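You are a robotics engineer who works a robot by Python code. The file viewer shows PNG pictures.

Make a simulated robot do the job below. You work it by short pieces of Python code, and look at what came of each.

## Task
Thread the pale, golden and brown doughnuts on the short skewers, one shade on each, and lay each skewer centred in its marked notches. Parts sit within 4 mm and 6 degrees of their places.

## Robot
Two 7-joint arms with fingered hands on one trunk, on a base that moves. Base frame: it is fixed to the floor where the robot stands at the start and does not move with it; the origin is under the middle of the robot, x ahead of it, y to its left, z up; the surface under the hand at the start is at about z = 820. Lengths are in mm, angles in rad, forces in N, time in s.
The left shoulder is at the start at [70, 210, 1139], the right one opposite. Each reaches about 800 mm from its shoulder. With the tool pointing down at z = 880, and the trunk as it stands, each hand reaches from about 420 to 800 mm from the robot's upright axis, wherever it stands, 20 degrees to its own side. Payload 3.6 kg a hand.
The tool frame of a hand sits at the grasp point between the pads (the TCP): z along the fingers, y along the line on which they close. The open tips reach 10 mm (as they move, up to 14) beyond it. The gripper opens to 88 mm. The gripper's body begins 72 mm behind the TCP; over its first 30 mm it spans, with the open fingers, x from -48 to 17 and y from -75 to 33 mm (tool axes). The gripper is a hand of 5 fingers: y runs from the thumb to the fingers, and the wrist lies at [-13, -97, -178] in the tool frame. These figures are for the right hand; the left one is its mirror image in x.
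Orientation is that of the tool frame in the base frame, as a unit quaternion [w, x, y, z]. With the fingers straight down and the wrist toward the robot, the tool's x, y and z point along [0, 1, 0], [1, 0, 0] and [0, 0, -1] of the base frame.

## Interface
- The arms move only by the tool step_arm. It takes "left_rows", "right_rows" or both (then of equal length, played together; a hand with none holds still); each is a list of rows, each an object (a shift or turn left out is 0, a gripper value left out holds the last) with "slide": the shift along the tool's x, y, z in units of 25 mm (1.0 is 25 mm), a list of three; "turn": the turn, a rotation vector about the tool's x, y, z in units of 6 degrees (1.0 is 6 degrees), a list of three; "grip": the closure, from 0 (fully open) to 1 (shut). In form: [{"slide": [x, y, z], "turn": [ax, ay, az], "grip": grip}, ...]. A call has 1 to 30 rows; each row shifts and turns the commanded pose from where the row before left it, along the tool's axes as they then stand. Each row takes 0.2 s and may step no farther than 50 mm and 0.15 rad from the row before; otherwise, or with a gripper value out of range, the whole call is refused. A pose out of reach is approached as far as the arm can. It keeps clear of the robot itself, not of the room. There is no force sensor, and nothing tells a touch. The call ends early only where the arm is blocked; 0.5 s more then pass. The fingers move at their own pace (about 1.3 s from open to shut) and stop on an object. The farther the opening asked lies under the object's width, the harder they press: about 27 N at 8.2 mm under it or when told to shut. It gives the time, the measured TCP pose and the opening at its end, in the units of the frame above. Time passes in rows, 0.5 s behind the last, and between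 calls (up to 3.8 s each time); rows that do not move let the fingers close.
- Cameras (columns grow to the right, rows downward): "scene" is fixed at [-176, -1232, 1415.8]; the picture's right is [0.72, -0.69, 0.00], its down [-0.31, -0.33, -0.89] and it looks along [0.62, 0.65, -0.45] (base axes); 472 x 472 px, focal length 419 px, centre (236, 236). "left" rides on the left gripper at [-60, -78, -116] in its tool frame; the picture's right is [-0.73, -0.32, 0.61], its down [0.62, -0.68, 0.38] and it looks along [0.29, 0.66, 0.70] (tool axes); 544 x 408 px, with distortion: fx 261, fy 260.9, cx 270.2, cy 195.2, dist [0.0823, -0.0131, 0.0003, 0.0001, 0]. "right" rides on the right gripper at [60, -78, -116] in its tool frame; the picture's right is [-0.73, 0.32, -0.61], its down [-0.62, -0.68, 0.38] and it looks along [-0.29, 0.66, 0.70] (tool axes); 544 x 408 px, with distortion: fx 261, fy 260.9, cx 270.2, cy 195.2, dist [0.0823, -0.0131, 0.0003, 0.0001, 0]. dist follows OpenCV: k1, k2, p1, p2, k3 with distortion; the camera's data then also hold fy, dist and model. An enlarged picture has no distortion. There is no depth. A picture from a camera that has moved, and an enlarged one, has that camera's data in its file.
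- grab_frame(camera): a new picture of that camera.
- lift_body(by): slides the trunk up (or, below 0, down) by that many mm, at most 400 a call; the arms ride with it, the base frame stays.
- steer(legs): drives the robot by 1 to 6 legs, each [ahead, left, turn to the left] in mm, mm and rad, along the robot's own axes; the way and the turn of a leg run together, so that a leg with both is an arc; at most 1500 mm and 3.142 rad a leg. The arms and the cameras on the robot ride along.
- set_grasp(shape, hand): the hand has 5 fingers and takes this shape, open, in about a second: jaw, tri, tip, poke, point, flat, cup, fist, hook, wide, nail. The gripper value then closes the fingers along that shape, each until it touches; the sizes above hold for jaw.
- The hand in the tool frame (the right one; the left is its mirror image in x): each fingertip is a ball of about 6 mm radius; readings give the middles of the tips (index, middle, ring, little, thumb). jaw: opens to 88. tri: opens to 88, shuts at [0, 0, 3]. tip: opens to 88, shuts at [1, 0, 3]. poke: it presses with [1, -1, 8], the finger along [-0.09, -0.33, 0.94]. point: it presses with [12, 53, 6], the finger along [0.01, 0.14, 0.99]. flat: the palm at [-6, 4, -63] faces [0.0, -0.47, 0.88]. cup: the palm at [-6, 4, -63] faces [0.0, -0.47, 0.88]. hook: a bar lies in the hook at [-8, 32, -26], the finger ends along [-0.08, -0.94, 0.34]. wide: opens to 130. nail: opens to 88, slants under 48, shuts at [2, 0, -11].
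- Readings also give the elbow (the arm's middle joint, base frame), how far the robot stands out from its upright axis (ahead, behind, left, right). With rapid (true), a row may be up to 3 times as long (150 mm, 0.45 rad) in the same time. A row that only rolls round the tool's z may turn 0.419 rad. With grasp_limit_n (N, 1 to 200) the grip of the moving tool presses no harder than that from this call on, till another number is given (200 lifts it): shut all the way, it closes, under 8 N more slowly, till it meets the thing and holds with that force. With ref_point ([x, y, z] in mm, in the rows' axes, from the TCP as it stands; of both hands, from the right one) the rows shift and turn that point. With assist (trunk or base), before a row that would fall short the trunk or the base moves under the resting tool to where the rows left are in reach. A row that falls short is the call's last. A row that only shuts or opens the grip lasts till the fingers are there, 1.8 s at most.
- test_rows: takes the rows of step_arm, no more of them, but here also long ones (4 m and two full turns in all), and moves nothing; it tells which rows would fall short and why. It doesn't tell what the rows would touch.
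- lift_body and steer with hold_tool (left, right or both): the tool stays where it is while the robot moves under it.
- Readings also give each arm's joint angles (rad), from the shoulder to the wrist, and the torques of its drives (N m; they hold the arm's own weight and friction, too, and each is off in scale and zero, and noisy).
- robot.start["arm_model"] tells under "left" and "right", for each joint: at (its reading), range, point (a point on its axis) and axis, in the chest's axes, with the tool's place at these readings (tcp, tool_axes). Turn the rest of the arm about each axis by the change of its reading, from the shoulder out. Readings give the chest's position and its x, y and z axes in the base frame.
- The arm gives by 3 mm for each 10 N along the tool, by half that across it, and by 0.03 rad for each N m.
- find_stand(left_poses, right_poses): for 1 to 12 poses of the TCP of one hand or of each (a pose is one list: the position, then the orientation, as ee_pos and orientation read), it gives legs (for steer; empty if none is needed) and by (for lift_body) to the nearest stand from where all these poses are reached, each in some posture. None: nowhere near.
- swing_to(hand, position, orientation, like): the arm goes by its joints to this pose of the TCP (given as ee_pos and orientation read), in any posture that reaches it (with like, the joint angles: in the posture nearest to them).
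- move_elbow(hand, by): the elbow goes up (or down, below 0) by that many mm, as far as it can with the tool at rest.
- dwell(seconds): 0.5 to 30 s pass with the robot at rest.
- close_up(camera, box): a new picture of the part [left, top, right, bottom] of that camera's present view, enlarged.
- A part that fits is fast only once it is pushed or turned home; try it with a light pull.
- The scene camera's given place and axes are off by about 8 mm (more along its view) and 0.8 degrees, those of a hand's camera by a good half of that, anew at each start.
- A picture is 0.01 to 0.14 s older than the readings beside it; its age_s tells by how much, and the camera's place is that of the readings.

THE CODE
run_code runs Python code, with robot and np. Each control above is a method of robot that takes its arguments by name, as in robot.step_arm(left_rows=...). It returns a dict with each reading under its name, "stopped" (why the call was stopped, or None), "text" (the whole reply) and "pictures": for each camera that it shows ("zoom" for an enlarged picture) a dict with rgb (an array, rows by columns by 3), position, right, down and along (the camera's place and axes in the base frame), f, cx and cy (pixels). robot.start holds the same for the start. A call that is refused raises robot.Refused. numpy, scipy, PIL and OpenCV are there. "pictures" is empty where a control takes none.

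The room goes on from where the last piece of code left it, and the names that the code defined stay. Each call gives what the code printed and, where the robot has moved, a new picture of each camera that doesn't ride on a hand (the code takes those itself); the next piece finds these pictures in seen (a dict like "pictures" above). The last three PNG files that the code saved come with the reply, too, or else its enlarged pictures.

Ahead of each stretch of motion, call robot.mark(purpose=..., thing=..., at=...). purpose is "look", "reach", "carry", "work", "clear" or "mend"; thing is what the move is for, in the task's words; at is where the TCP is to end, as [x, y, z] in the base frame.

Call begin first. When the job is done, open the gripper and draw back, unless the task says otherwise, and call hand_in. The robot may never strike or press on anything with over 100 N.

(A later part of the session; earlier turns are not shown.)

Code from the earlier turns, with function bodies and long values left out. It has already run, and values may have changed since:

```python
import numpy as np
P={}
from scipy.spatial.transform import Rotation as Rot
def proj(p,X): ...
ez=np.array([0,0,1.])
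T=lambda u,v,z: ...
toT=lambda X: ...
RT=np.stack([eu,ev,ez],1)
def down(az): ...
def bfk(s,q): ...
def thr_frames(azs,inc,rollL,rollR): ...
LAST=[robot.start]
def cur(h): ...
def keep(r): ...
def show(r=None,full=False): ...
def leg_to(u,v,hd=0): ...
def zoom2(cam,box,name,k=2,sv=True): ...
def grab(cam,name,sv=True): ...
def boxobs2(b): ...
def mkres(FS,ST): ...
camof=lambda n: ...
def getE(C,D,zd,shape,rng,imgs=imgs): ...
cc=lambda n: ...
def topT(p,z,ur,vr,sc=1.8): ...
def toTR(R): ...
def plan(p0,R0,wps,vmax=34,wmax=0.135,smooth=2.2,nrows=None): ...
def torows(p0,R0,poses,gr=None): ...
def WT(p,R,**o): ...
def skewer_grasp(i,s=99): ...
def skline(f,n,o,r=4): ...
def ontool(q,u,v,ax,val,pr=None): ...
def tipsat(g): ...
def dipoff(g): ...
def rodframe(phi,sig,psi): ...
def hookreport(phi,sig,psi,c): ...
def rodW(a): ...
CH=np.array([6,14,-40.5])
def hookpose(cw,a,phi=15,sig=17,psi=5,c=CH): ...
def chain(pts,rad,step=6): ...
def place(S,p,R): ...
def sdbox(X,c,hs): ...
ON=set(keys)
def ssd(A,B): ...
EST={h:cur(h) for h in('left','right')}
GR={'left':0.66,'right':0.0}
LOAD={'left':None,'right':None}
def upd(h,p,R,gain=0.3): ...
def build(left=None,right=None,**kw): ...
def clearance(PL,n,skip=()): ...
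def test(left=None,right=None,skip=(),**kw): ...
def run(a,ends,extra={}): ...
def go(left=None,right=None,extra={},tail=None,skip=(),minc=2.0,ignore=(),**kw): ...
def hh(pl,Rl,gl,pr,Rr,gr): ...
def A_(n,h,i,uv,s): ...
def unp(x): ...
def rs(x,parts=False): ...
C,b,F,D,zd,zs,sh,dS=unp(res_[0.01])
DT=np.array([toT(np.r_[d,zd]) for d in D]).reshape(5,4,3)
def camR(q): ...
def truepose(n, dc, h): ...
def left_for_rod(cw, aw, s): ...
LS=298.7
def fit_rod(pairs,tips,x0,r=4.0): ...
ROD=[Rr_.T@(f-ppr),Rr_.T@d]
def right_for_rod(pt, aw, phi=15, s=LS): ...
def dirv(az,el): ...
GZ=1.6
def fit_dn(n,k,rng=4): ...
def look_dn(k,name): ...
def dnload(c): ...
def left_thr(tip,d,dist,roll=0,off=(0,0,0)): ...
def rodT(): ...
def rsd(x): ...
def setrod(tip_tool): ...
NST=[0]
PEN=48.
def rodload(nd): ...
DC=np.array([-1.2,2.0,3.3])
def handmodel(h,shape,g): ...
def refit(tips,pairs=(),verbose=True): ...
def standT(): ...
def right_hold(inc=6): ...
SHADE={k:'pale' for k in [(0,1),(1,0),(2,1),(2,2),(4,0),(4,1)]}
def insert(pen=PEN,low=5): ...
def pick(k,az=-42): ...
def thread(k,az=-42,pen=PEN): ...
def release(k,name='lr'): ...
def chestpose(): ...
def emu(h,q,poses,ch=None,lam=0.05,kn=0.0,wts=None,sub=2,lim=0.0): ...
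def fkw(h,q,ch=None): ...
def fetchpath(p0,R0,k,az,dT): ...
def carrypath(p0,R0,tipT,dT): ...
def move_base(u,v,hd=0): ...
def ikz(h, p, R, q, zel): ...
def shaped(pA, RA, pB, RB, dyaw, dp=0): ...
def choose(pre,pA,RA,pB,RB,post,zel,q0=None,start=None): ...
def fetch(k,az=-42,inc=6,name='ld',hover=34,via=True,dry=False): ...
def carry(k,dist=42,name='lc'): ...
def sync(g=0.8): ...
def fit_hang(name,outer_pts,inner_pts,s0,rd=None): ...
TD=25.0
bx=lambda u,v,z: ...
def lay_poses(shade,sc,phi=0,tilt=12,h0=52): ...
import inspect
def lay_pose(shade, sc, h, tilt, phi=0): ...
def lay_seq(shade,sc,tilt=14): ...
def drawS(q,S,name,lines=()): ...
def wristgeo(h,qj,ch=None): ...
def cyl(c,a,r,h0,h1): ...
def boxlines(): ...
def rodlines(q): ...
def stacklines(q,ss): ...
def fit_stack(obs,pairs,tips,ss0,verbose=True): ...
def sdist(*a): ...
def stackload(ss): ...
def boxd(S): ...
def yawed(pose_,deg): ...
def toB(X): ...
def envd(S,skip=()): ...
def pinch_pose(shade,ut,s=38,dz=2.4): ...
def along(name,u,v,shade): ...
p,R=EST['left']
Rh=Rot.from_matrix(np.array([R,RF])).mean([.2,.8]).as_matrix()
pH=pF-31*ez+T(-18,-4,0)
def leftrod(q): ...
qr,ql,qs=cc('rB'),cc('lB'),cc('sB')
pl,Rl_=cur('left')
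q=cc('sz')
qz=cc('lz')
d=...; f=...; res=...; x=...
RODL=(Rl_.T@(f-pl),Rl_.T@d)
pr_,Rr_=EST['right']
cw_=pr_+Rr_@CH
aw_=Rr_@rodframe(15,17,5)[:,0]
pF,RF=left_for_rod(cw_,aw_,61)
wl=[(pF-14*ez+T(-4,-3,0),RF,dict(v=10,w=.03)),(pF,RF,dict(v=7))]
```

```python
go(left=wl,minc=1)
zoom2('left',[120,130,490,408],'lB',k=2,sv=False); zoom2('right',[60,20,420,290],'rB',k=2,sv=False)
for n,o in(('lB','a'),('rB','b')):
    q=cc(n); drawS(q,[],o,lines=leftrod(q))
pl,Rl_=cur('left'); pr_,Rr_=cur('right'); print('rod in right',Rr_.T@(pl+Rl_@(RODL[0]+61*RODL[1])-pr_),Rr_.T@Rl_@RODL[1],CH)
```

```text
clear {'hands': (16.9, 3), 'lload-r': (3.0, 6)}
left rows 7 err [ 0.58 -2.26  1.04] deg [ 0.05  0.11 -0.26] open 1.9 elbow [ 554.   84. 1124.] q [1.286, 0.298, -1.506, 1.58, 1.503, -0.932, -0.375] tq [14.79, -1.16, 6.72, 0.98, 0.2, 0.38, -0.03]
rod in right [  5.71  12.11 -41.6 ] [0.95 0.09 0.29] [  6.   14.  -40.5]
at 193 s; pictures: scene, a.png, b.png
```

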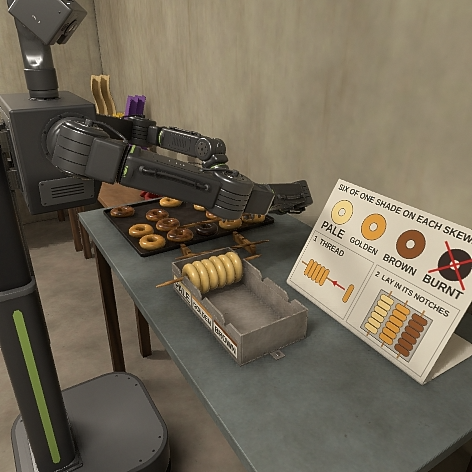

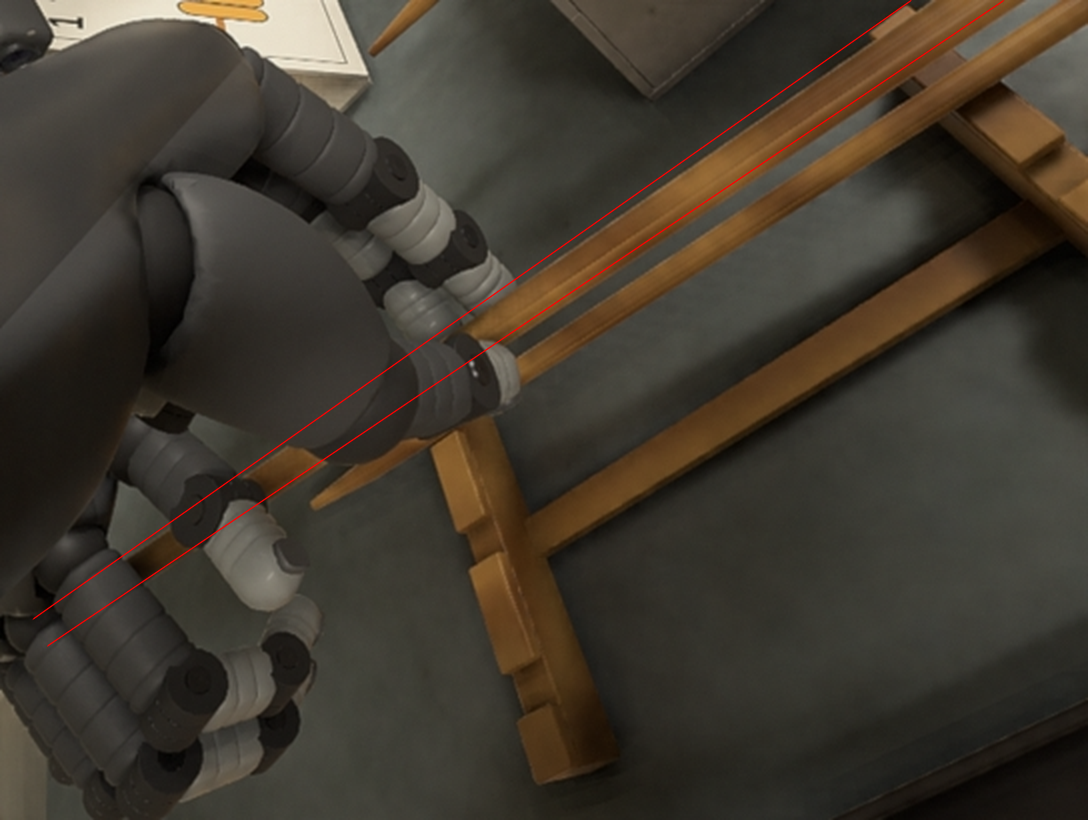

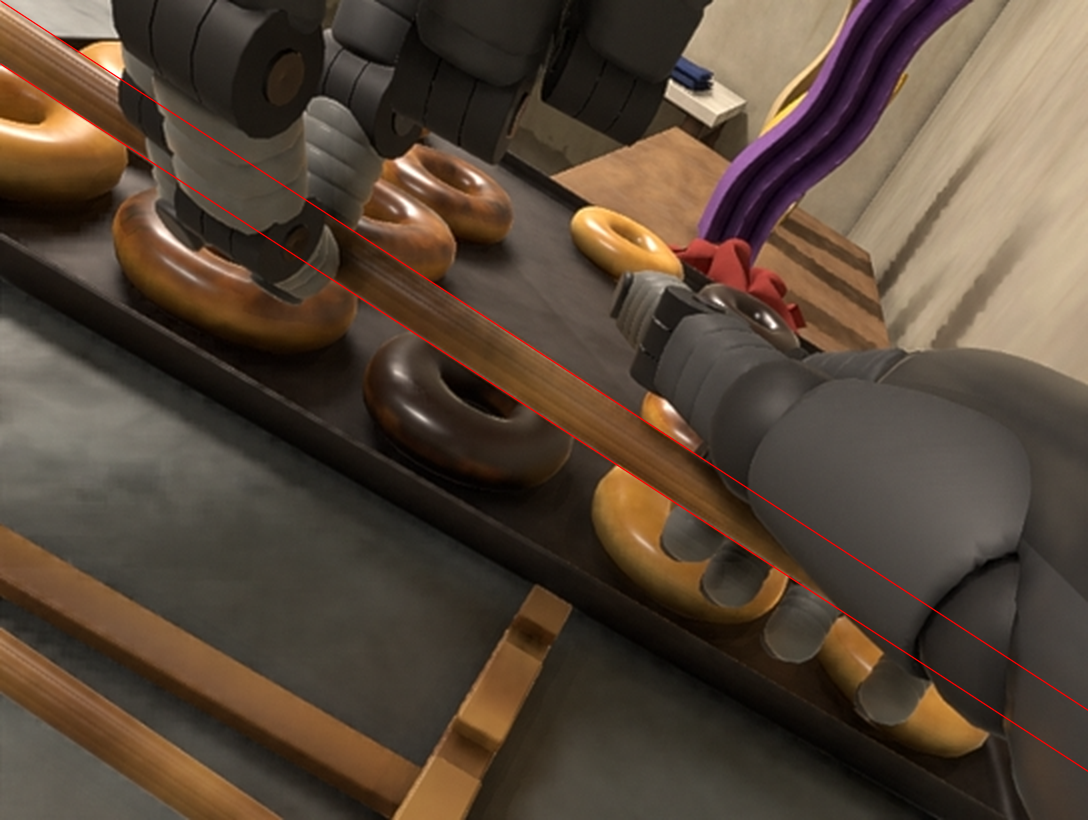

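```python
robot.mark(purpose='reach',thing='short skewer, taken over by the right hand',at=EST['right'][0].tolist())
run({'right_rows':[{'grip':1.0}]},{'right':EST['right']},{'grasp_limit_n':200})
print(LAST[0]['right_fingertips'],LAST[0]['left_fingertips'])
zoom2('left',[120,130,490,408],'lB',k=2,sv=False); zoom2('right',[60,20,420,290],'rB',k=2,sv=False)
def rl(q,rod):
    pr_,Rr_=cur('right'); f=pr_+Rr_@rod[0]; return skline(f,f+LS*(Rr_@rod[1]),q['position'])
ROD0=[np.array([-50.6,5.9,-67.4]),np.array([.95,.03,.32])/np.linalg.norm([.95,.03,.32])]
for n,o in(('lB','a'),('rB','b')):
    q=cc(n); drawS(q,[],o,lines=rl(q,ROD0))
```

```text
right rows 1 err [ 0.08  1.5  -0.53] deg [ 0.03 -0.07  0.02] open 0.2 elbow [ 533. -508. 1100.] q [1.178, 0.452, -1.421, 0.834, 2.33, -1.332, -1.41] tq [15.86, 0.52, 5.05, 1.1, 0.68, -0.18, 0.01]
[[5.7, 2.5, -49.4], [-7.7, 2.8, -48.1], [-23.0, 0.1, -50.0], [-37.1, -2.1, -52.9], [32.8, 45.1, -36.6]] [[-7.2, 4.7, 3.8], [6.4, 7.7, 2.8], [20.4, -4.5, -54.8], [30.4, -5.8, -58.0], [-1.1, -10.9, 2.3]]
at 195 s; pictures: scene, a.png, b.png
```

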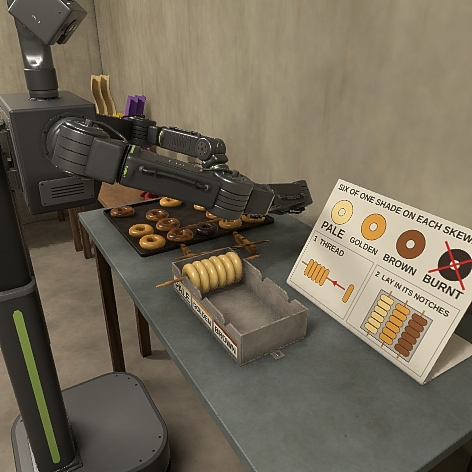

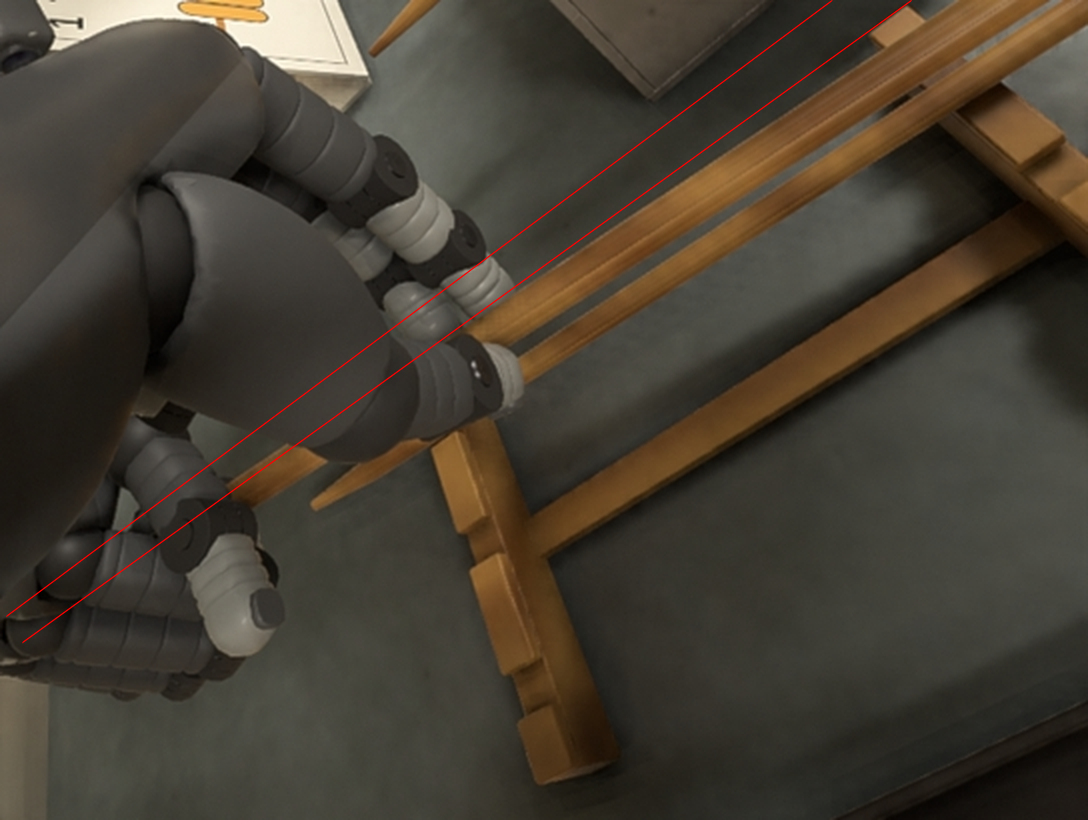

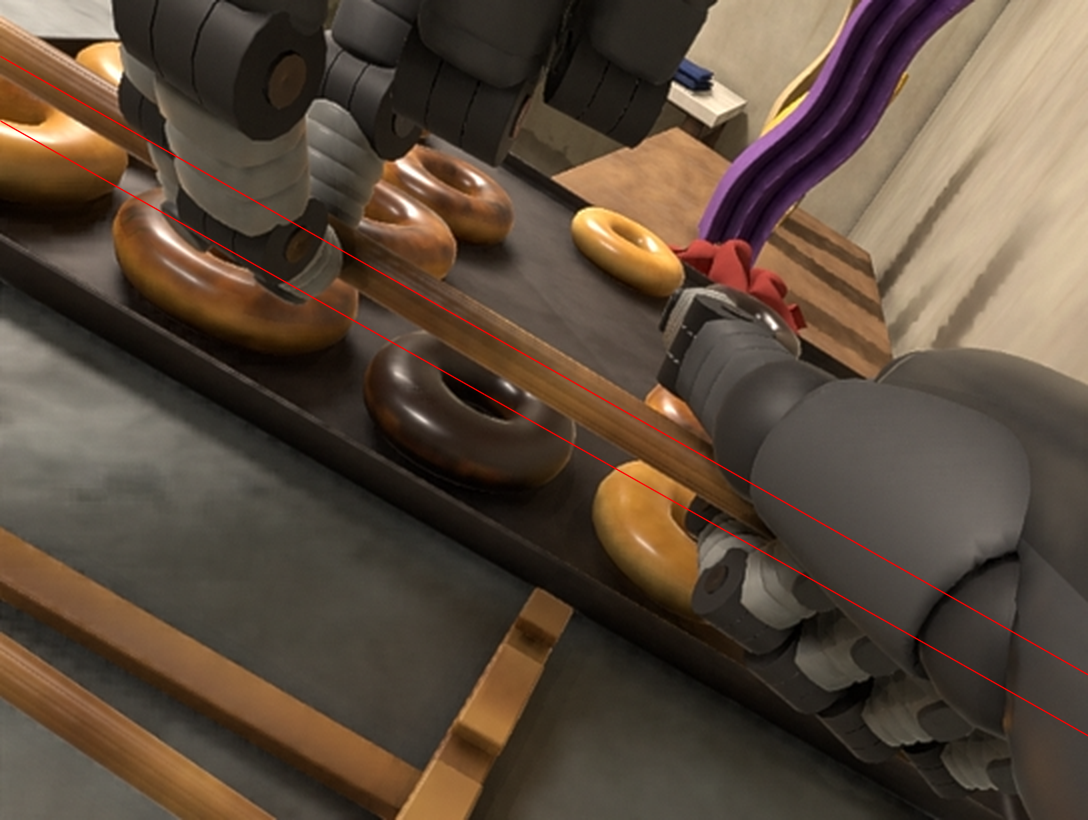

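```python
r=robot.grab_frame(camera='right'); print(r['text'][:1500])
zoom2('right',[220,120,400,255],'rB',k=2)
for n in ('r14','r15','r13'):
    print(n,P[n]['rd']['right_fingertips'],P[n]['rd']['left_opening'])
```

```text
taken
r14 [[7.0, 0.4, -55.3], [-8.3, -2.1, -56.6], [-23.2, -4.8, -59.2], [-36.3, -1.7, -58.2], [32.4, 43.8, -36.2]] 34.2
r15 [[7.0, 0.4, -55.3], [-8.3, -2.1, -56.6], [-23.3, -3.8, -62.0], [-36.3, -1.7, -58.2], [32.4, 43.8, -36.2]] 82.6
r13 [[5.4, 2.1, -49.3], [-8.2, 1.8, -47.7], [-22.8, -0.3, -49.1], [-37.7, -0.7, -53.3], [32.4, 43.8, -36.2]] 4.0
at 195 s; pictures: rB.png
```

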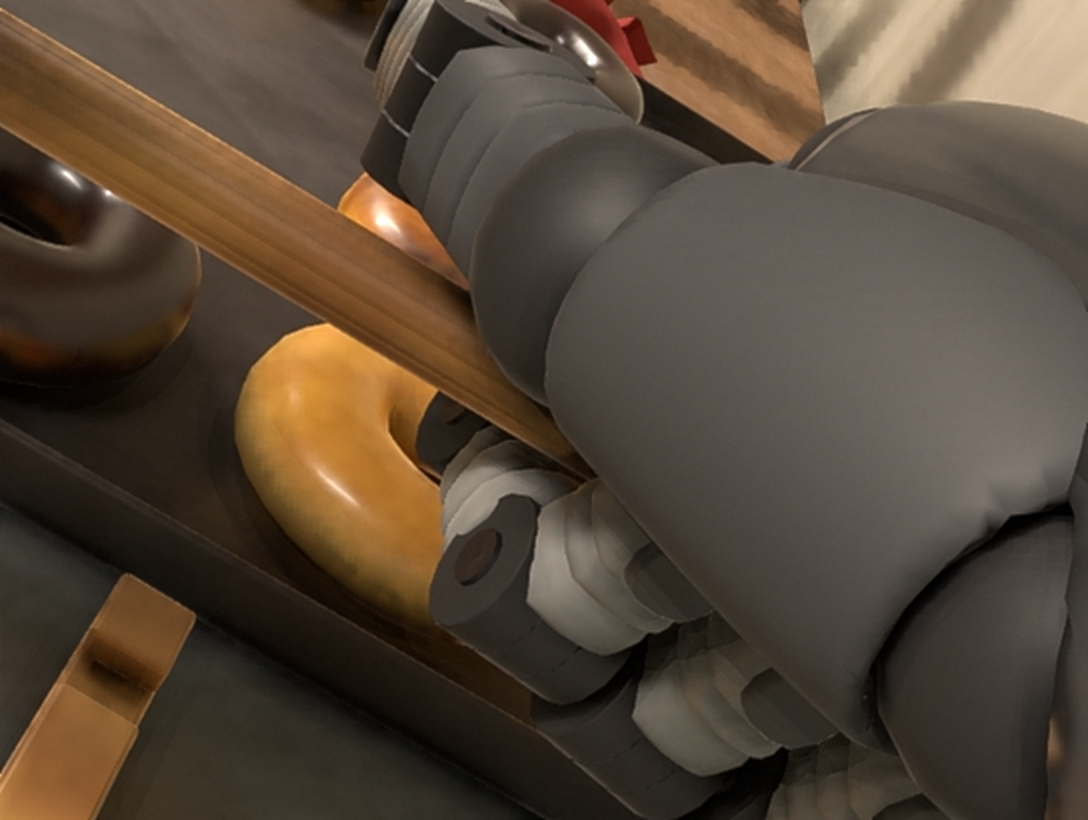

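```python
p,R=EST['left']; LOAD['left']=None; GR['left']=0.6
robot.mark(purpose='clear',thing='short skewer',at=(p+32*ez).tolist())
a,W,PL,n=build(left=[(p+32*ez+T(-4,0,0),R,dict(v=14))]); print(clearance(PL,n))
a['left_rows']=[{'grip':0.6}]+a['left_rows']
run(a,{'left':W['left'][-1][:2]})
print(LAST[0]['right_fingertips'])
ROD[0],ROD[1]=ROD0[0].copy(),ROD0[1].copy(); NST[0]=0
zoom2('left',[120,60,544,378],'lB',k=2,sv=False); zoom2('right',[0,0,360,270],'rB',k=2,sv=False); zoom2('scene',[165,190,285,280],'sB',k=2,sv=False)
for n,o in(('lB','a'),('rB','b'),('sB','c')):
    q=cc(n); drawS(q,[],o,lines=rl(q,ROD))
```

```text
{'hands': (20.5, 0)}
left rows 6 err [-1.05 -1.44 -0.17] deg [ 0.03  0.08 -0.18] open 35.4 elbow [ 561.   89. 1142.] q [1.353, 0.311, -1.494, 1.63, 1.538, -0.963, -0.325] tq [14.19, -1.19, 6.85, 0.68, 0.16, 0.45, -0.04]
[[8.2, 0.1, -54.9], [-9.1, -1.9, -57.3], [-22.8, -3.3, -58.7], [-38.0, -3.1, -59.7], [33.2, 43.8, -36.5]]
at 198 s; pictures: scene, a.png, b.png, c.png
```

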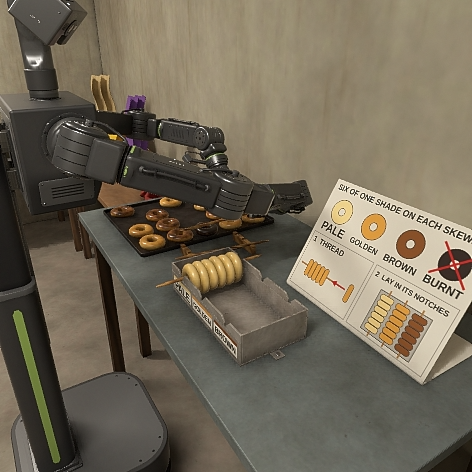

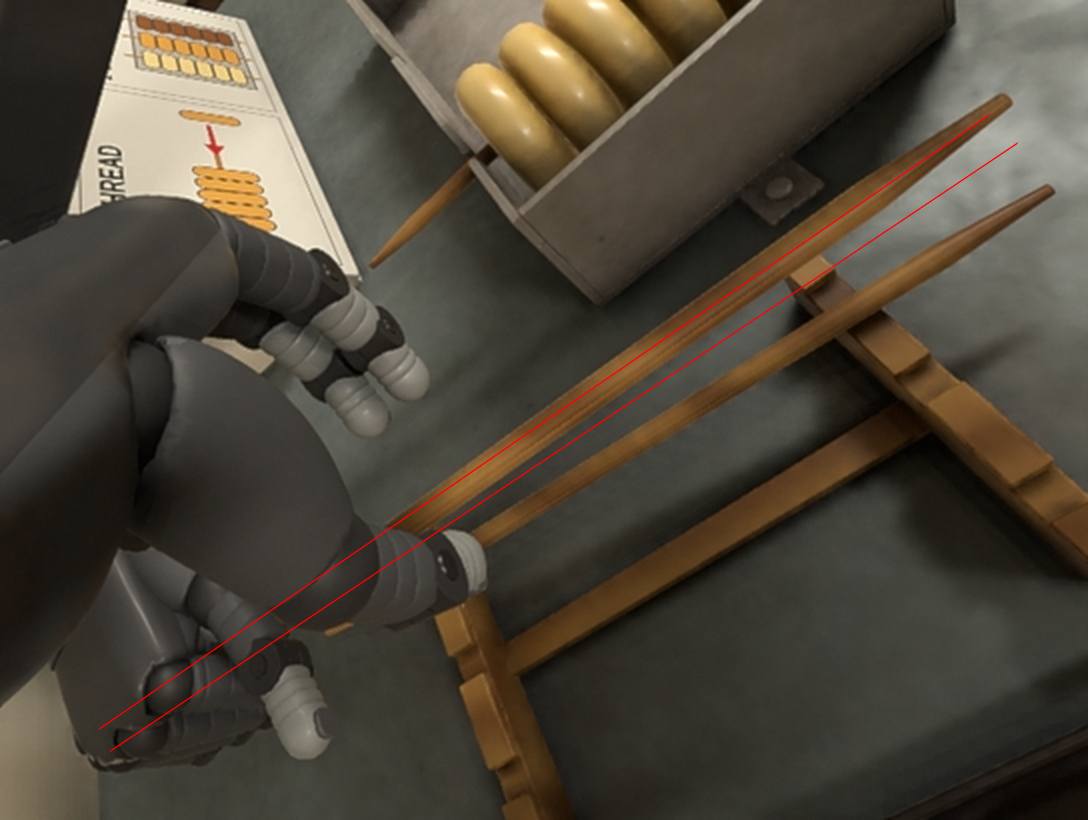

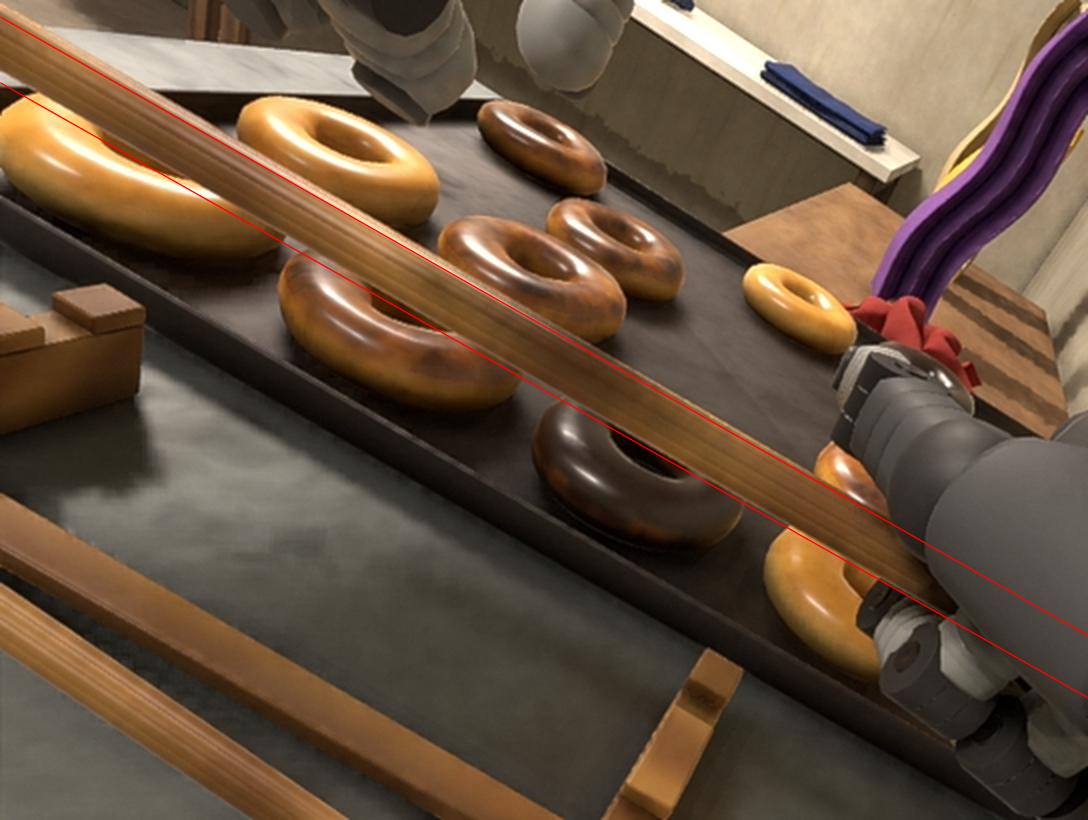

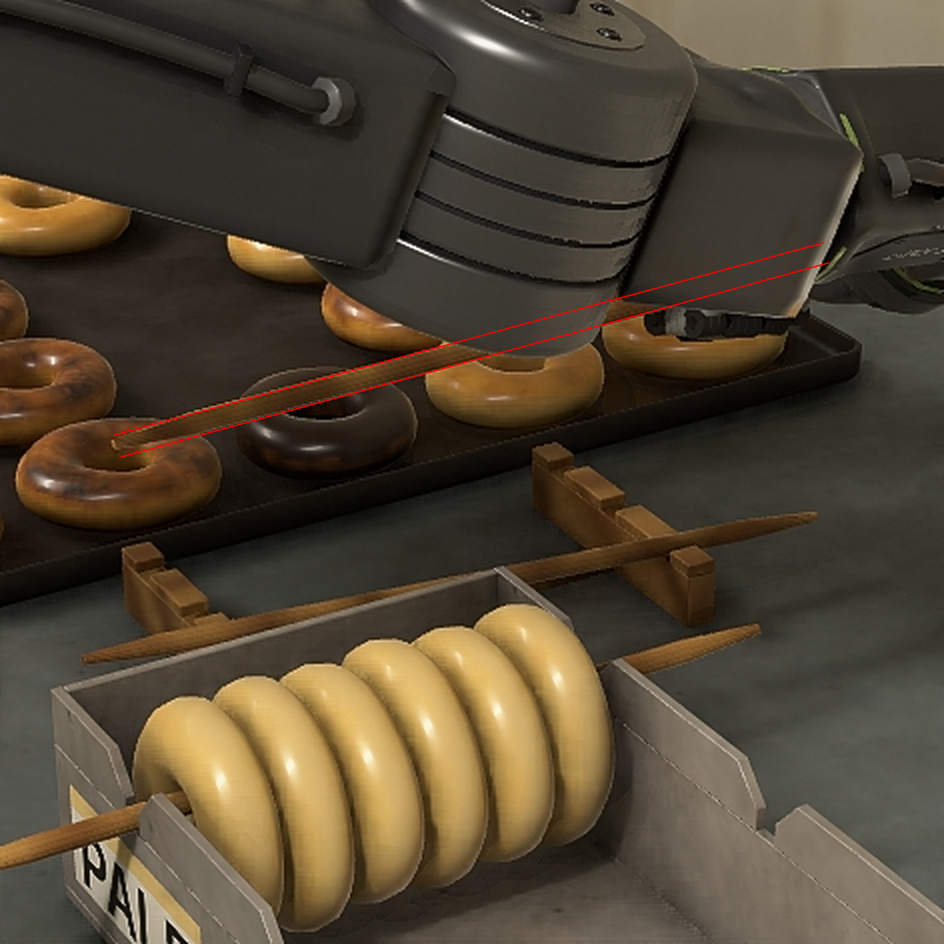

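```python
refit([('lB',1007,99),('sB',114,443)],[('lB',(440,488),(458,515)),('rB',(700,398),(668,455))])
LOAD['right']=rodload(0)
def first_fetch(k,az=-44,inc=6,hover=34,dry=True,pull=45):
    p0,R0=EST['left']; Rg=RT@down(az); tgt=T(*DT[k])+hover*ez
    pA=p0+T(-5,45,12)
    wl=choose([(pA,R0,dict(v=28,grip=0.0,gat=0.8))],pA,R0,tgt+40*ez,Rg,[(tgt,Rg,dict(v=20))],1130)
    pr0,Rr0=EST['right']; pr1,Rr1=WT(*right_hold(inc))[:2]
    Rm=Rot.from_matrix(np.array([Rr0,Rr1])).mean().as_matrix()
    wr=[(pr0,Rr0,dict(t=3)),((pr0+pr1)/2+T(-pull,0,10),Rm),(pr1,Rr1,{})]
    if dry: return test(left=wl,right=wr,skip=[k])
    robot.mark(purpose='reach',thing=SHADE[k]+' doughnut',at=T(*DT[k]).tolist())
    go(left=wl,right=wr,minc=5,skip=[k])
    rel=look_dn(k,'ld')
    EST['left']=(EST['left'][0]+0.7*(T(*DT[k])-rel-EST['left'][0]),EST['left'][1])
    assert np.hypot(*rel[:2])<7
print({k:(SHADE[k],DT[k].round().tolist()) for k in sorted(ON)})
first_fetch((4,3))
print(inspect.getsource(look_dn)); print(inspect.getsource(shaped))
```

```text
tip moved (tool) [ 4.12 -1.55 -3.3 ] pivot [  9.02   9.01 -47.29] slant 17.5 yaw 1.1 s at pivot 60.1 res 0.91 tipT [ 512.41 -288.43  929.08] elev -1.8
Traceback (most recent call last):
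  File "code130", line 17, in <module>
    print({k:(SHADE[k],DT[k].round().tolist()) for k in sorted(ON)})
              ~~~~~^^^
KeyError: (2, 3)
at 198 s; pictures: none, as the robot has not moved
```

```python
print({k:(SHADE.get(k,'burnt'),DT[k].round().tolist()) for k in sorted(ON)})
first_fetch((4,3))
```

```text
{(0, 0): ('brown', [486.0, 145.0, 837.0]), (0, 2): ('golden', [486.0, -43.0, 837.0]), (0, 3): ('golden', [487.0, -137.0, 837.0]), (1, 1): ('brown', [580.0, 51.0, 837.0]), (1, 2): ('brown', [581.0, -43.0, 837.0]), (1, 3): ('brown', [581.0, -137.0, 837.0]), (2, 0): ('golden', [674.0, 146.0, 837.0]), (2, 3): ('burnt', [676.0, -136.0, 837.0]), (3, 0): ('burnt', [767.0, 144.0, 837.0]), (3, 1): ('golden', [767.0, 52.0, 837.0]), (3, 2): ('brown', [768.0, -42.0, 837.0]), (3, 3): ('golden', [769.0, -136.0, 837.0]), (4, 2): ('brown', [863.0, -42.0, 837.0]), (4, 3): ('golden', [863.0, -136.0, 837.0])}
via yaw 0 elbow z [1111, 1112] [ 1.24  0.29 -1.47  0.9   1.45 -0.74 -0.22]
rows 16 every row is in reach {'hands': (5.7, 4), 'l-skewer': (21.7, 1), 'left-rim': (28.1, 15), 'right-sign': (15.1, 5)}
at 198 s; pictures: scene
```

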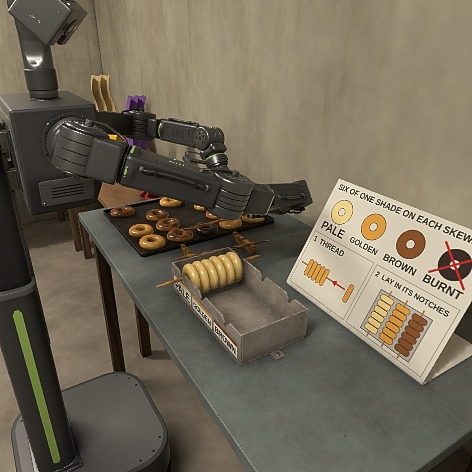

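```python
def first_fetch(k,az=-44,inc=6,hover=34,dry=True,pull=70,side=(5,95,5),wait=3,lift=25):
    p0,R0=EST['left']; Rg=RT@down(az); tgt=T(*DT[k])+hover*ez
    pA=p0+T(*side); RA=Rot.from_matrix(np.array([R0,Rg])).mean([.8,.2]).as_matrix()
    wl=choose([(pA,RA,dict(v=30,grip=0.0,gat=0.8))],pA,RA,tgt+40*ez,Rg,[(tgt,Rg,dict(v=20))],1130)
    pr0,Rr0=EST['right']; pr1,Rr1=WT(*right_hold(inc))[:2]
    Rm=Rot.from_matrix(np.array([Rr0,Rr1])).mean().as_matrix()
    wr=[(pr0,Rr0,dict(t=wait)),((pr0+pr1)/2+T(-pull,0,lift),Rm),(pr1,Rr1,{})]
    if dry: return test(left=wl,right=wr,skip=[k])
    robot.mark(purpose='reach',thing=SHADE[k]+' doughnut',at=T(*DT[k]).tolist())
    go(left=wl,right=wr,minc=8,skip=[k])
    rel=look_dn(k,'ld')
    EST['left']=(EST['left'][0]+0.7*(T(*DT[k])-rel-EST['left'][0]),EST['left'][1])
    assert np.hypot(*rel[:2])<7
first_fetch((4,3)); first_fetch((4,3),wait=2,pull=60)
```

```text
via yaw 0 elbow z [1111, 1111] [ 1.24  0.29 -1.47  0.9   1.45 -0.74 -0.22]
rows 16 every row is in reach {'l-skewer': (19.4, 1), 'left-rim': (28.1, 15), 'right-sign': (19.3, 4)}
via yaw 0 elbow z [1111, 1111] [ 1.24  0.29 -1.47  0.9   1.45 -0.74 -0.22]
rows 15 every row is in reach {'l-skewer': (19.3, 1), 'left-rim': (28.1, 14), 'right-sign': (18.6, 4)}
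at 198 s; pictures: scene
```

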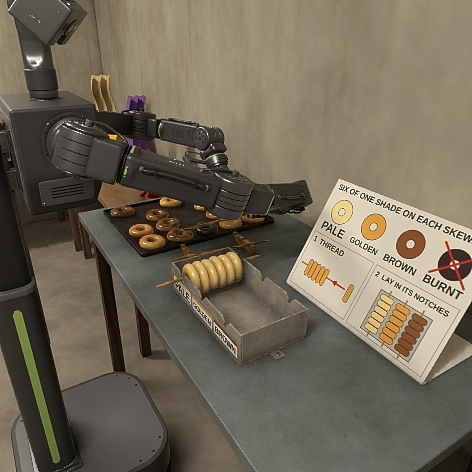

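```python
first_fetch((4,3),wait=2.5,dry=False)
print(rodT())
tipT,dT=rodT(); uv=proj(cc('scene0'),T(*tipT))[0]; zoom2('scene',[uv[0]-30,uv[1]-40,uv[0]+50,uv[1]+40],'sr',k=1); grab('right','rA')
```

```text
via yaw 0 elbow z [1111, 1111] [ 1.24  0.29 -1.47  0.9   1.45 -0.74 -0.22]
clear {'l-skewer': (19.4, 1), 'left-rim': (28.1, 15), 'right-sign': (19.2, 4)}
left rows 16 err [-0.21  0.16  0.77] deg [ 0.36  0.07 -0.09] open 80.8 elbow [ 555.   83. 1109.] q [1.223, 0.295, -1.431, 0.915, 1.412, -0.764, -0.215] tq [16.35, -0.47, 4.97, 1.3, 0.05, 0.53, 0.01]
right rows 16 err [-0.53  0.64  0.67] deg [ 0.05 -0.    0.02] open 0.0 elbow [ 349. -695. 1181.] q [1.283, 1.379, -1.696, 1.925, 1.096, -0.215, 0.773] tq [7.72, 2.53, 6.69, 0.68, -0.13, 0.56, 0.06]
numpy/_core/fromnumeric.py:3860: RuntimeWarning: Mean of empty slice.
  return _methods._mean(a, axis=axis, dtype=dtype,
numpy/_core/_methods.py:144: RuntimeWarning: invalid value encountered in scalar divide
  ret = ret.dtype.type(ret / rcount)
doughnut (4, 3) n 0 rms nan seen-map [ 0. -0.  0.] rel to hand [  0.21  -0.16 -34.77] est rel [  0.06  -0.05 -34.23]
(array([ 680.32, -246.32, 1018.26]), array([-0.14,  0.98,  0.1 ]))
at 204 s; pictures: scene, ld.png, sr.png, rA.png
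```

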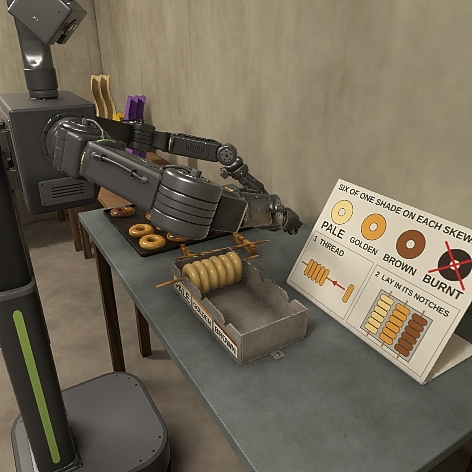

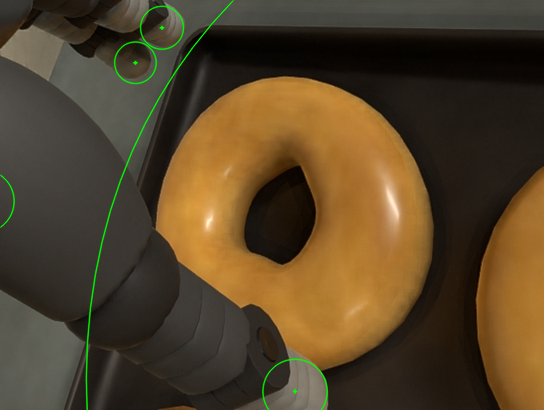

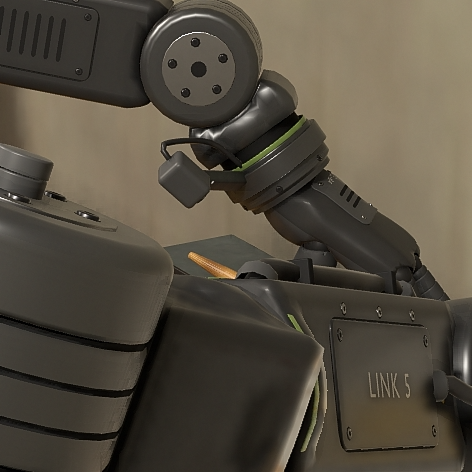

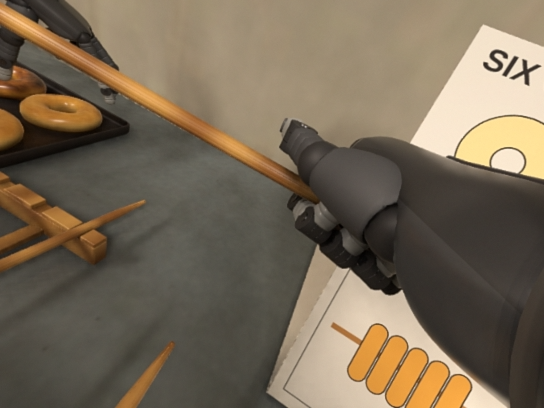

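```python
import dis,types
def gl(co):
    s={i.argval for i in dis.get_instructions(co) if i.opname=='LOAD_GLOBAL'}
    for c_ in co.co_consts:
        if isinstance(c_,types.CodeType): s|=gl(c_)
    return s
mine=set('sh up th ss a p R D W PL n d f x o q Rl Rm cw pk st w e X S M Y big obs pairs res r rows mid Cc Dd H HP pp Rp pts axs RR W0 a6 nS ps wl wr kw v0 V0 tipT dT dd i g an dc Wc f0 ql qr qs qz pl pr_ Rr_ dB ft pF RF pH Rh uv z du dv t ob u0 f2 n2 a2 h s ah o2 w2 SR'.split())
for n_,f_ in list(globals().items()):
    if isinstance(f_,types.FunctionType) and f_.__globals__ is globals():
        u_=gl(f_.__code__)&mine
        if u_: print(n_,u_)
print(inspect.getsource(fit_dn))
```

```text
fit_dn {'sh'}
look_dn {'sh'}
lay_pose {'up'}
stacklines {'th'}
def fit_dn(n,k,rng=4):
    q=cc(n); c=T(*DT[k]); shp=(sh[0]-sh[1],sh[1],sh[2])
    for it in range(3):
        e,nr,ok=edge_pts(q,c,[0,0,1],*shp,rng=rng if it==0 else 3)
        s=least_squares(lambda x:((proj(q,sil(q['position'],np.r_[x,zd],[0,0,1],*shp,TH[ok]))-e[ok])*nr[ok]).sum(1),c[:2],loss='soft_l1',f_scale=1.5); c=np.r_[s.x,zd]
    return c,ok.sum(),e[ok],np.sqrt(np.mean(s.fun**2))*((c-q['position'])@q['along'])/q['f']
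at 204 s; pictures: none, as the robot has not moved
```

```python
k=(4,3)
for ro in (38.5,39.5,40.5):
    sh=(ro,13.3,12.0); c_,n_,e_,rms_=fit_dn('ld',k); print(ro,n_,round(rms_,2),toT(c_)-DT[k])
sh=(39.7,13.3,12.0)
rel=look_dn(k,'ld'); print(GZ,TD,PEN,DC,zd)
```

```text
38.5 38 0.8 [1.03 0.13 0.  ]
39.5 52 1.11 [-0.69  1.85  0.  ]
40.5 51 0.94 [-0.25  2.47  0.  ]
doughnut (4, 3) n 52 rms 1.04 seen-map [-0.65  1.98  0.  ] rel to hand [ -0.44   1.82 -34.77] est rel [  0.17  -0.13 -34.61]
1.6 25.0 48.0 [ 0.73 -0.58  2.8 ] 836.928226555324
at 206 s; pictures: ld.png
```

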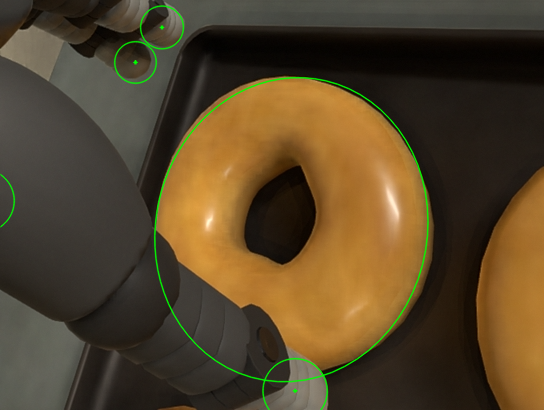

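```python
EST['left']=(EST['left'][0]+0.6*(T(*DT[k])-rel-EST['left'][0]),EST['left'][1])
def pick(k,az=-42):
    go(left=[WT(DT[k]+[0,0,GZ],down(az),v=13)],tail={'left':[{'slide':[0,0,0]},{'grip':1.0}]},skip=[k],minc=0.5,extra={'grasp_limit_n':10})
    ft=np.array(LAST[0]['left_fingertips']); w=ft[:2,1].mean()-ft[4,1]; print('tips',ft[[0,1,4]].tolist(),'width %.1f'%w)
    if not 78<w<96: raise Exception('odd grip width %.1f'%w)
    zoom2('left',[230,120,420,330],'lg',k=1,sv=False); c,n,e,rms=fit_dn('lg',k); pp,R=cur('left'); ct=R.T@(c-pp); print('in hand',ct,n,round(rms,2))
    if n<15 or np.hypot(*ct[:2])>7: raise Exception('doughnut off in the hand')
    ON.discard(k); DC[:]=[0.7*ct[0],0.5*ct[1]+0.25*(ft[:2,1].mean()+ft[4,1]),2.8]; LOAD['left']=dnload(DC)
refit([('sr',188,254)])
pick(k,-44); carry(k,dist=100)
tipT,dT=rodT(); uv=proj(cc('scene0'),T(*tipT))[0]; zoom2('scene',[uv[0]-30,uv[1]-40,uv[0]+50,uv[1]+40],'sr',k=1); zoom2('right',[0,0,300,240],'rr',k=1)
```

```text
tip moved (tool) [-2.55  2.06  7.46] pivot [  8.    7.8 -47.4] slant 19.4 yaw 1.9 s at pivot 59.1 res 0.0 tipT [ 684.36 -245.16 1011.27] elev 4.5
clear {'left-table': (7.3, 4), 'left-rim': (1.5, 4), 'left-tray': (4.9, 4), 'left-dn': (20.0, 4)}
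left rows 7 err [-0.36  0.84 -0.73] deg [ 0.11 -0.2  -0.24] open 69.1 elbow [ 553.   71. 1098.] q [1.185, 0.257, -1.463, 0.82, 1.468, -0.689, -0.297] tq [16.86, -0.29, 4.93, 1.15, 0.1, 0.48, -0.02]
tips [[-7.0, 42.7, 2.7], [7.7, 40.3, 3.1], [-0.2, -44.2, 1.9]] width 85.7
in hand [-0.22 -3.    0.87] 39 0.98
via yaw -8 elbow z [1082, 1073] [ 0.73  1.   -1.26  2.12  2.34  0.28  0.19]
clear {'left-table': (8.1, 0), 'left-rim': (6.1, 0), 'left-tray': (5.7, 0), 'left-dn': (21.9, 0), 'leftL-table': (1.5, 0), 'leftL-rim': (10.6, 0), 'leftL-tray': (-0.9, 0), 'leftL-dn': (11.9, 0)}
left rows 20 err [-0.78  0.25  0.18] deg [-0.11 -0.33  0.09] open 68.0 elbow [ 399.  264. 1074.] q [0.731, 1.0, -1.265, 2.112, 2.306, 0.286, 0.227] tq [8.84, 3.39, 5.85, 2.83, -0.32, 0.17, -0.09]
at 216 s; pictures: scene, lc.png, sr.png, rr.png
```

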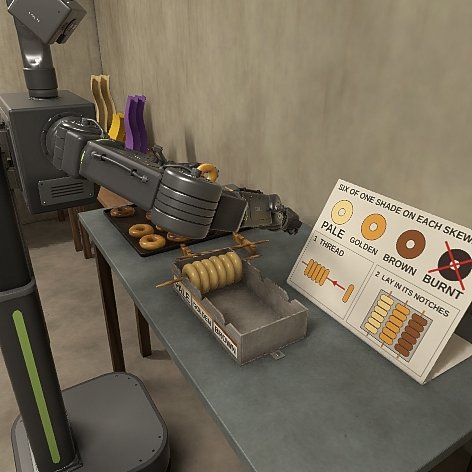

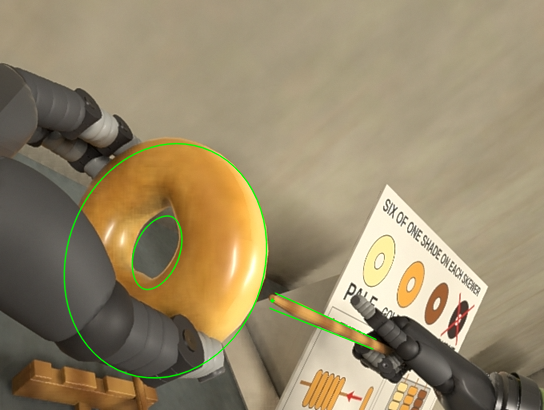

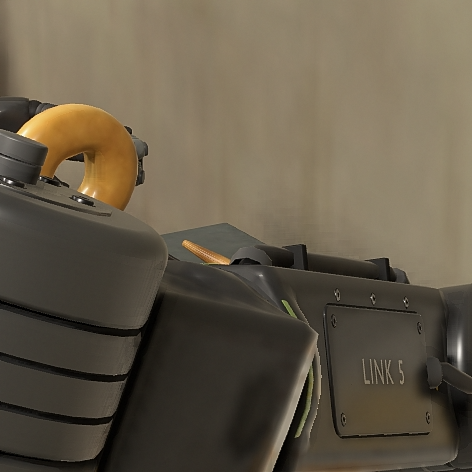

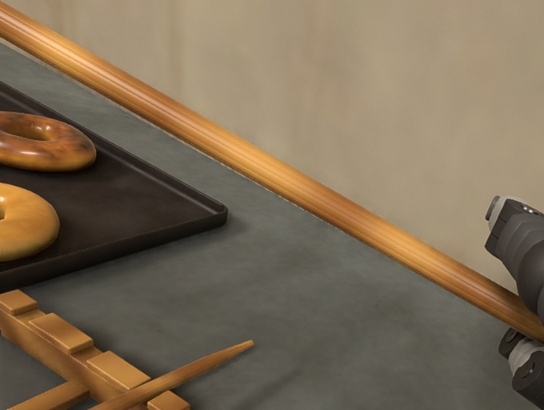

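```python
refit([('lc',271,298),('sr',183,242)]); LOAD['right']=rodload(0)
tipT,dT=rodT()
wl=[WT(*left_thr(tipT,dT,42),v=22),WT(*left_thr(tipT,dT,0),v=18),WT(*left_thr(tipT,dT,-20,off=(0,0,-1.5)),v=14),WT(*left_thr(tipT,dT,-PEN,off=(0,0,-5)),v=9)]
go(left=wl,ignore=('loads',))
zoom2('left',[200,100,500,340],'li',k=1); zoom2('right',[0,0,300,240],'rc',k=1)
```

```text
tip moved (tool) [-0.03  0.34 -0.34] pivot [  7.96   7.8  -47.42] slant 19.3 yaw 2.0 s at pivot 59.2 res 0.1 tipT [ 684.62 -245.29 1011.66] elev 4.6
clear {'l-skewer': (13.7, 11), 'loads': (5.0, 11)}
left rows 12 err [-0.69  1.22 -0.22] deg [0.22 0.26 0.11] open 67.5 elbow [ 488.  154. 1042.] q [0.923, 0.539, -1.499, 1.897, 2.539, 0.553, -0.016] tq [12.19, -0.33, 5.87, 2.83, -0.38, 0.03, -0.09]
at 218 s; pictures: scene, li.png, rc.png
```

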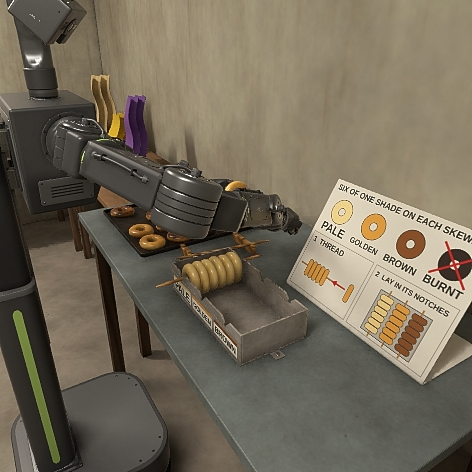

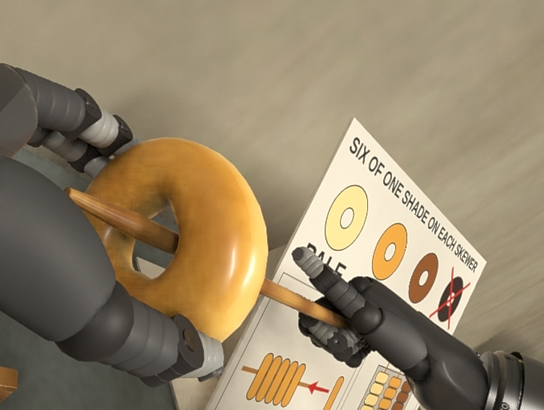

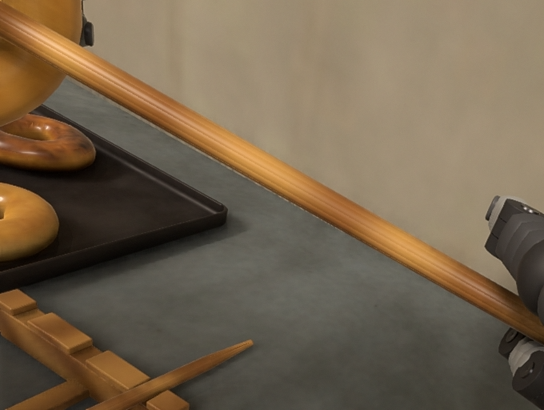

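```python
release(k)
```

```text
left rows 7 err [-0.74  1.49 -0.57] deg [0.16 0.18 0.08] open 82.1 elbow [ 454.  215. 1055.] q [0.874, 0.771, -1.443, 2.033, 2.475, 0.457, 0.054] tq [10.01, 2.09, 6.03, 3.1, -0.41, 0.0, -0.07]
[[6.5, -0.9, -55.7], [-9.1, -1.9, -57.3], [-22.4, -3.2, -63.2], [-37.7, -3.2, -61.1], [32.9, 44.8, -36.2]]
at 227 s; pictures: scene, lr.png, rr.png, sr.png
```

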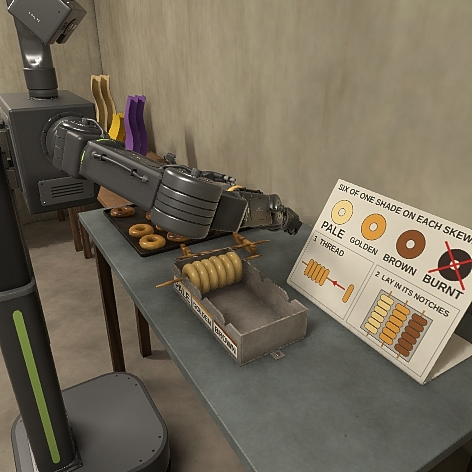

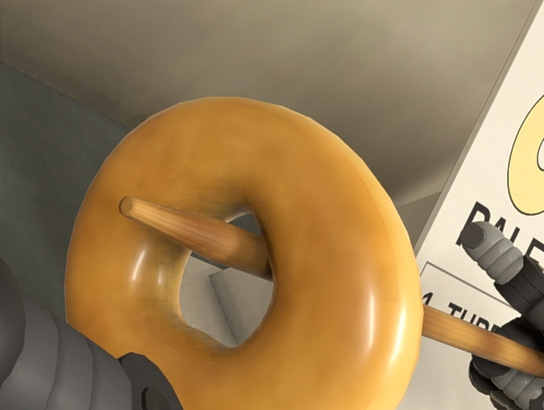

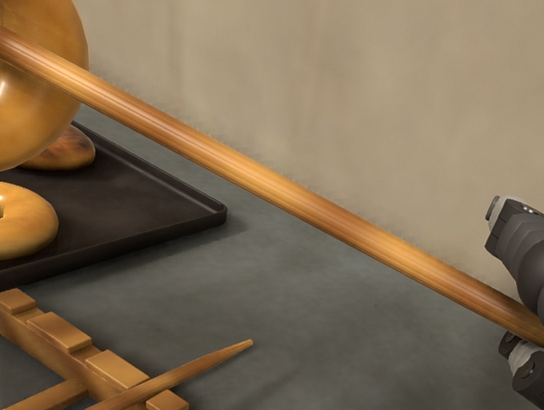

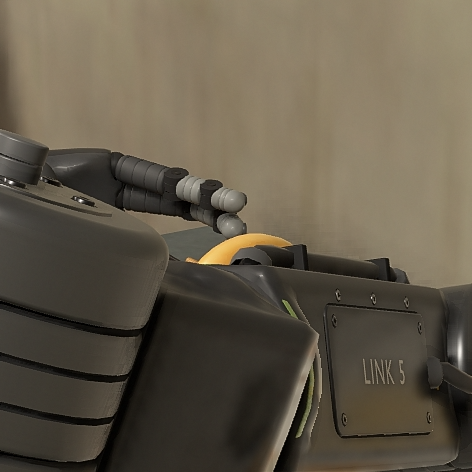

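```python
refit([('lr',126,206),('sr',187,260)],[('rr',(200,133),(185,159))]); LOAD['right']=rodload(NST[0])
k=(3,3); fetch(k)
```

```text
tip moved (tool) [-3.91  0.09  9.  ] pivot [  7.57   7.03 -46.74] slant 21.5 yaw 2.3 s at pivot 59.6 res 0.62 tipT [ 687.39 -244.93 1002.25] elev 2.5
via yaw -24 elbow z [1126, 1164] [ 1.44  0.52 -1.9   1.51  1.15 -0.57  0.52]
clear {'left-rim': (29.4, 18), 'left-dn': (29.2, 18)}
left rows 19 err [-0.07 -1.07  0.17] deg [-0.1  -0.06 -0.06] open 82.1 elbow [ 541.  153. 1163.] q [1.435, 0.531, -1.89, 1.524, 1.131, -0.579, 0.522] tq [14.39, -0.37, 6.56, -0.17, -0.16, 0.49, -0.06]
right rows 19 err [-0.83 -0.09 -0.25] deg [-0.23 -0.04 -0.55] open 0.0 elbow [ 354. -692. 1185.] q [1.372, 1.367, -1.819, 1.888, 1.412, -0.124, 0.492] tq [8.86, 1.42, 6.41, 1.02, -0.01, 0.69, 0.13]
doughnut (3, 3) n 53 rms 0.8 seen-map [-0.41 -0.02  0.  ] rel to hand [ -0.34   1.06 -34.17] est rel [  0.02   0.32 -34.05]
at 233 s; pictures: scene, ld.png
```

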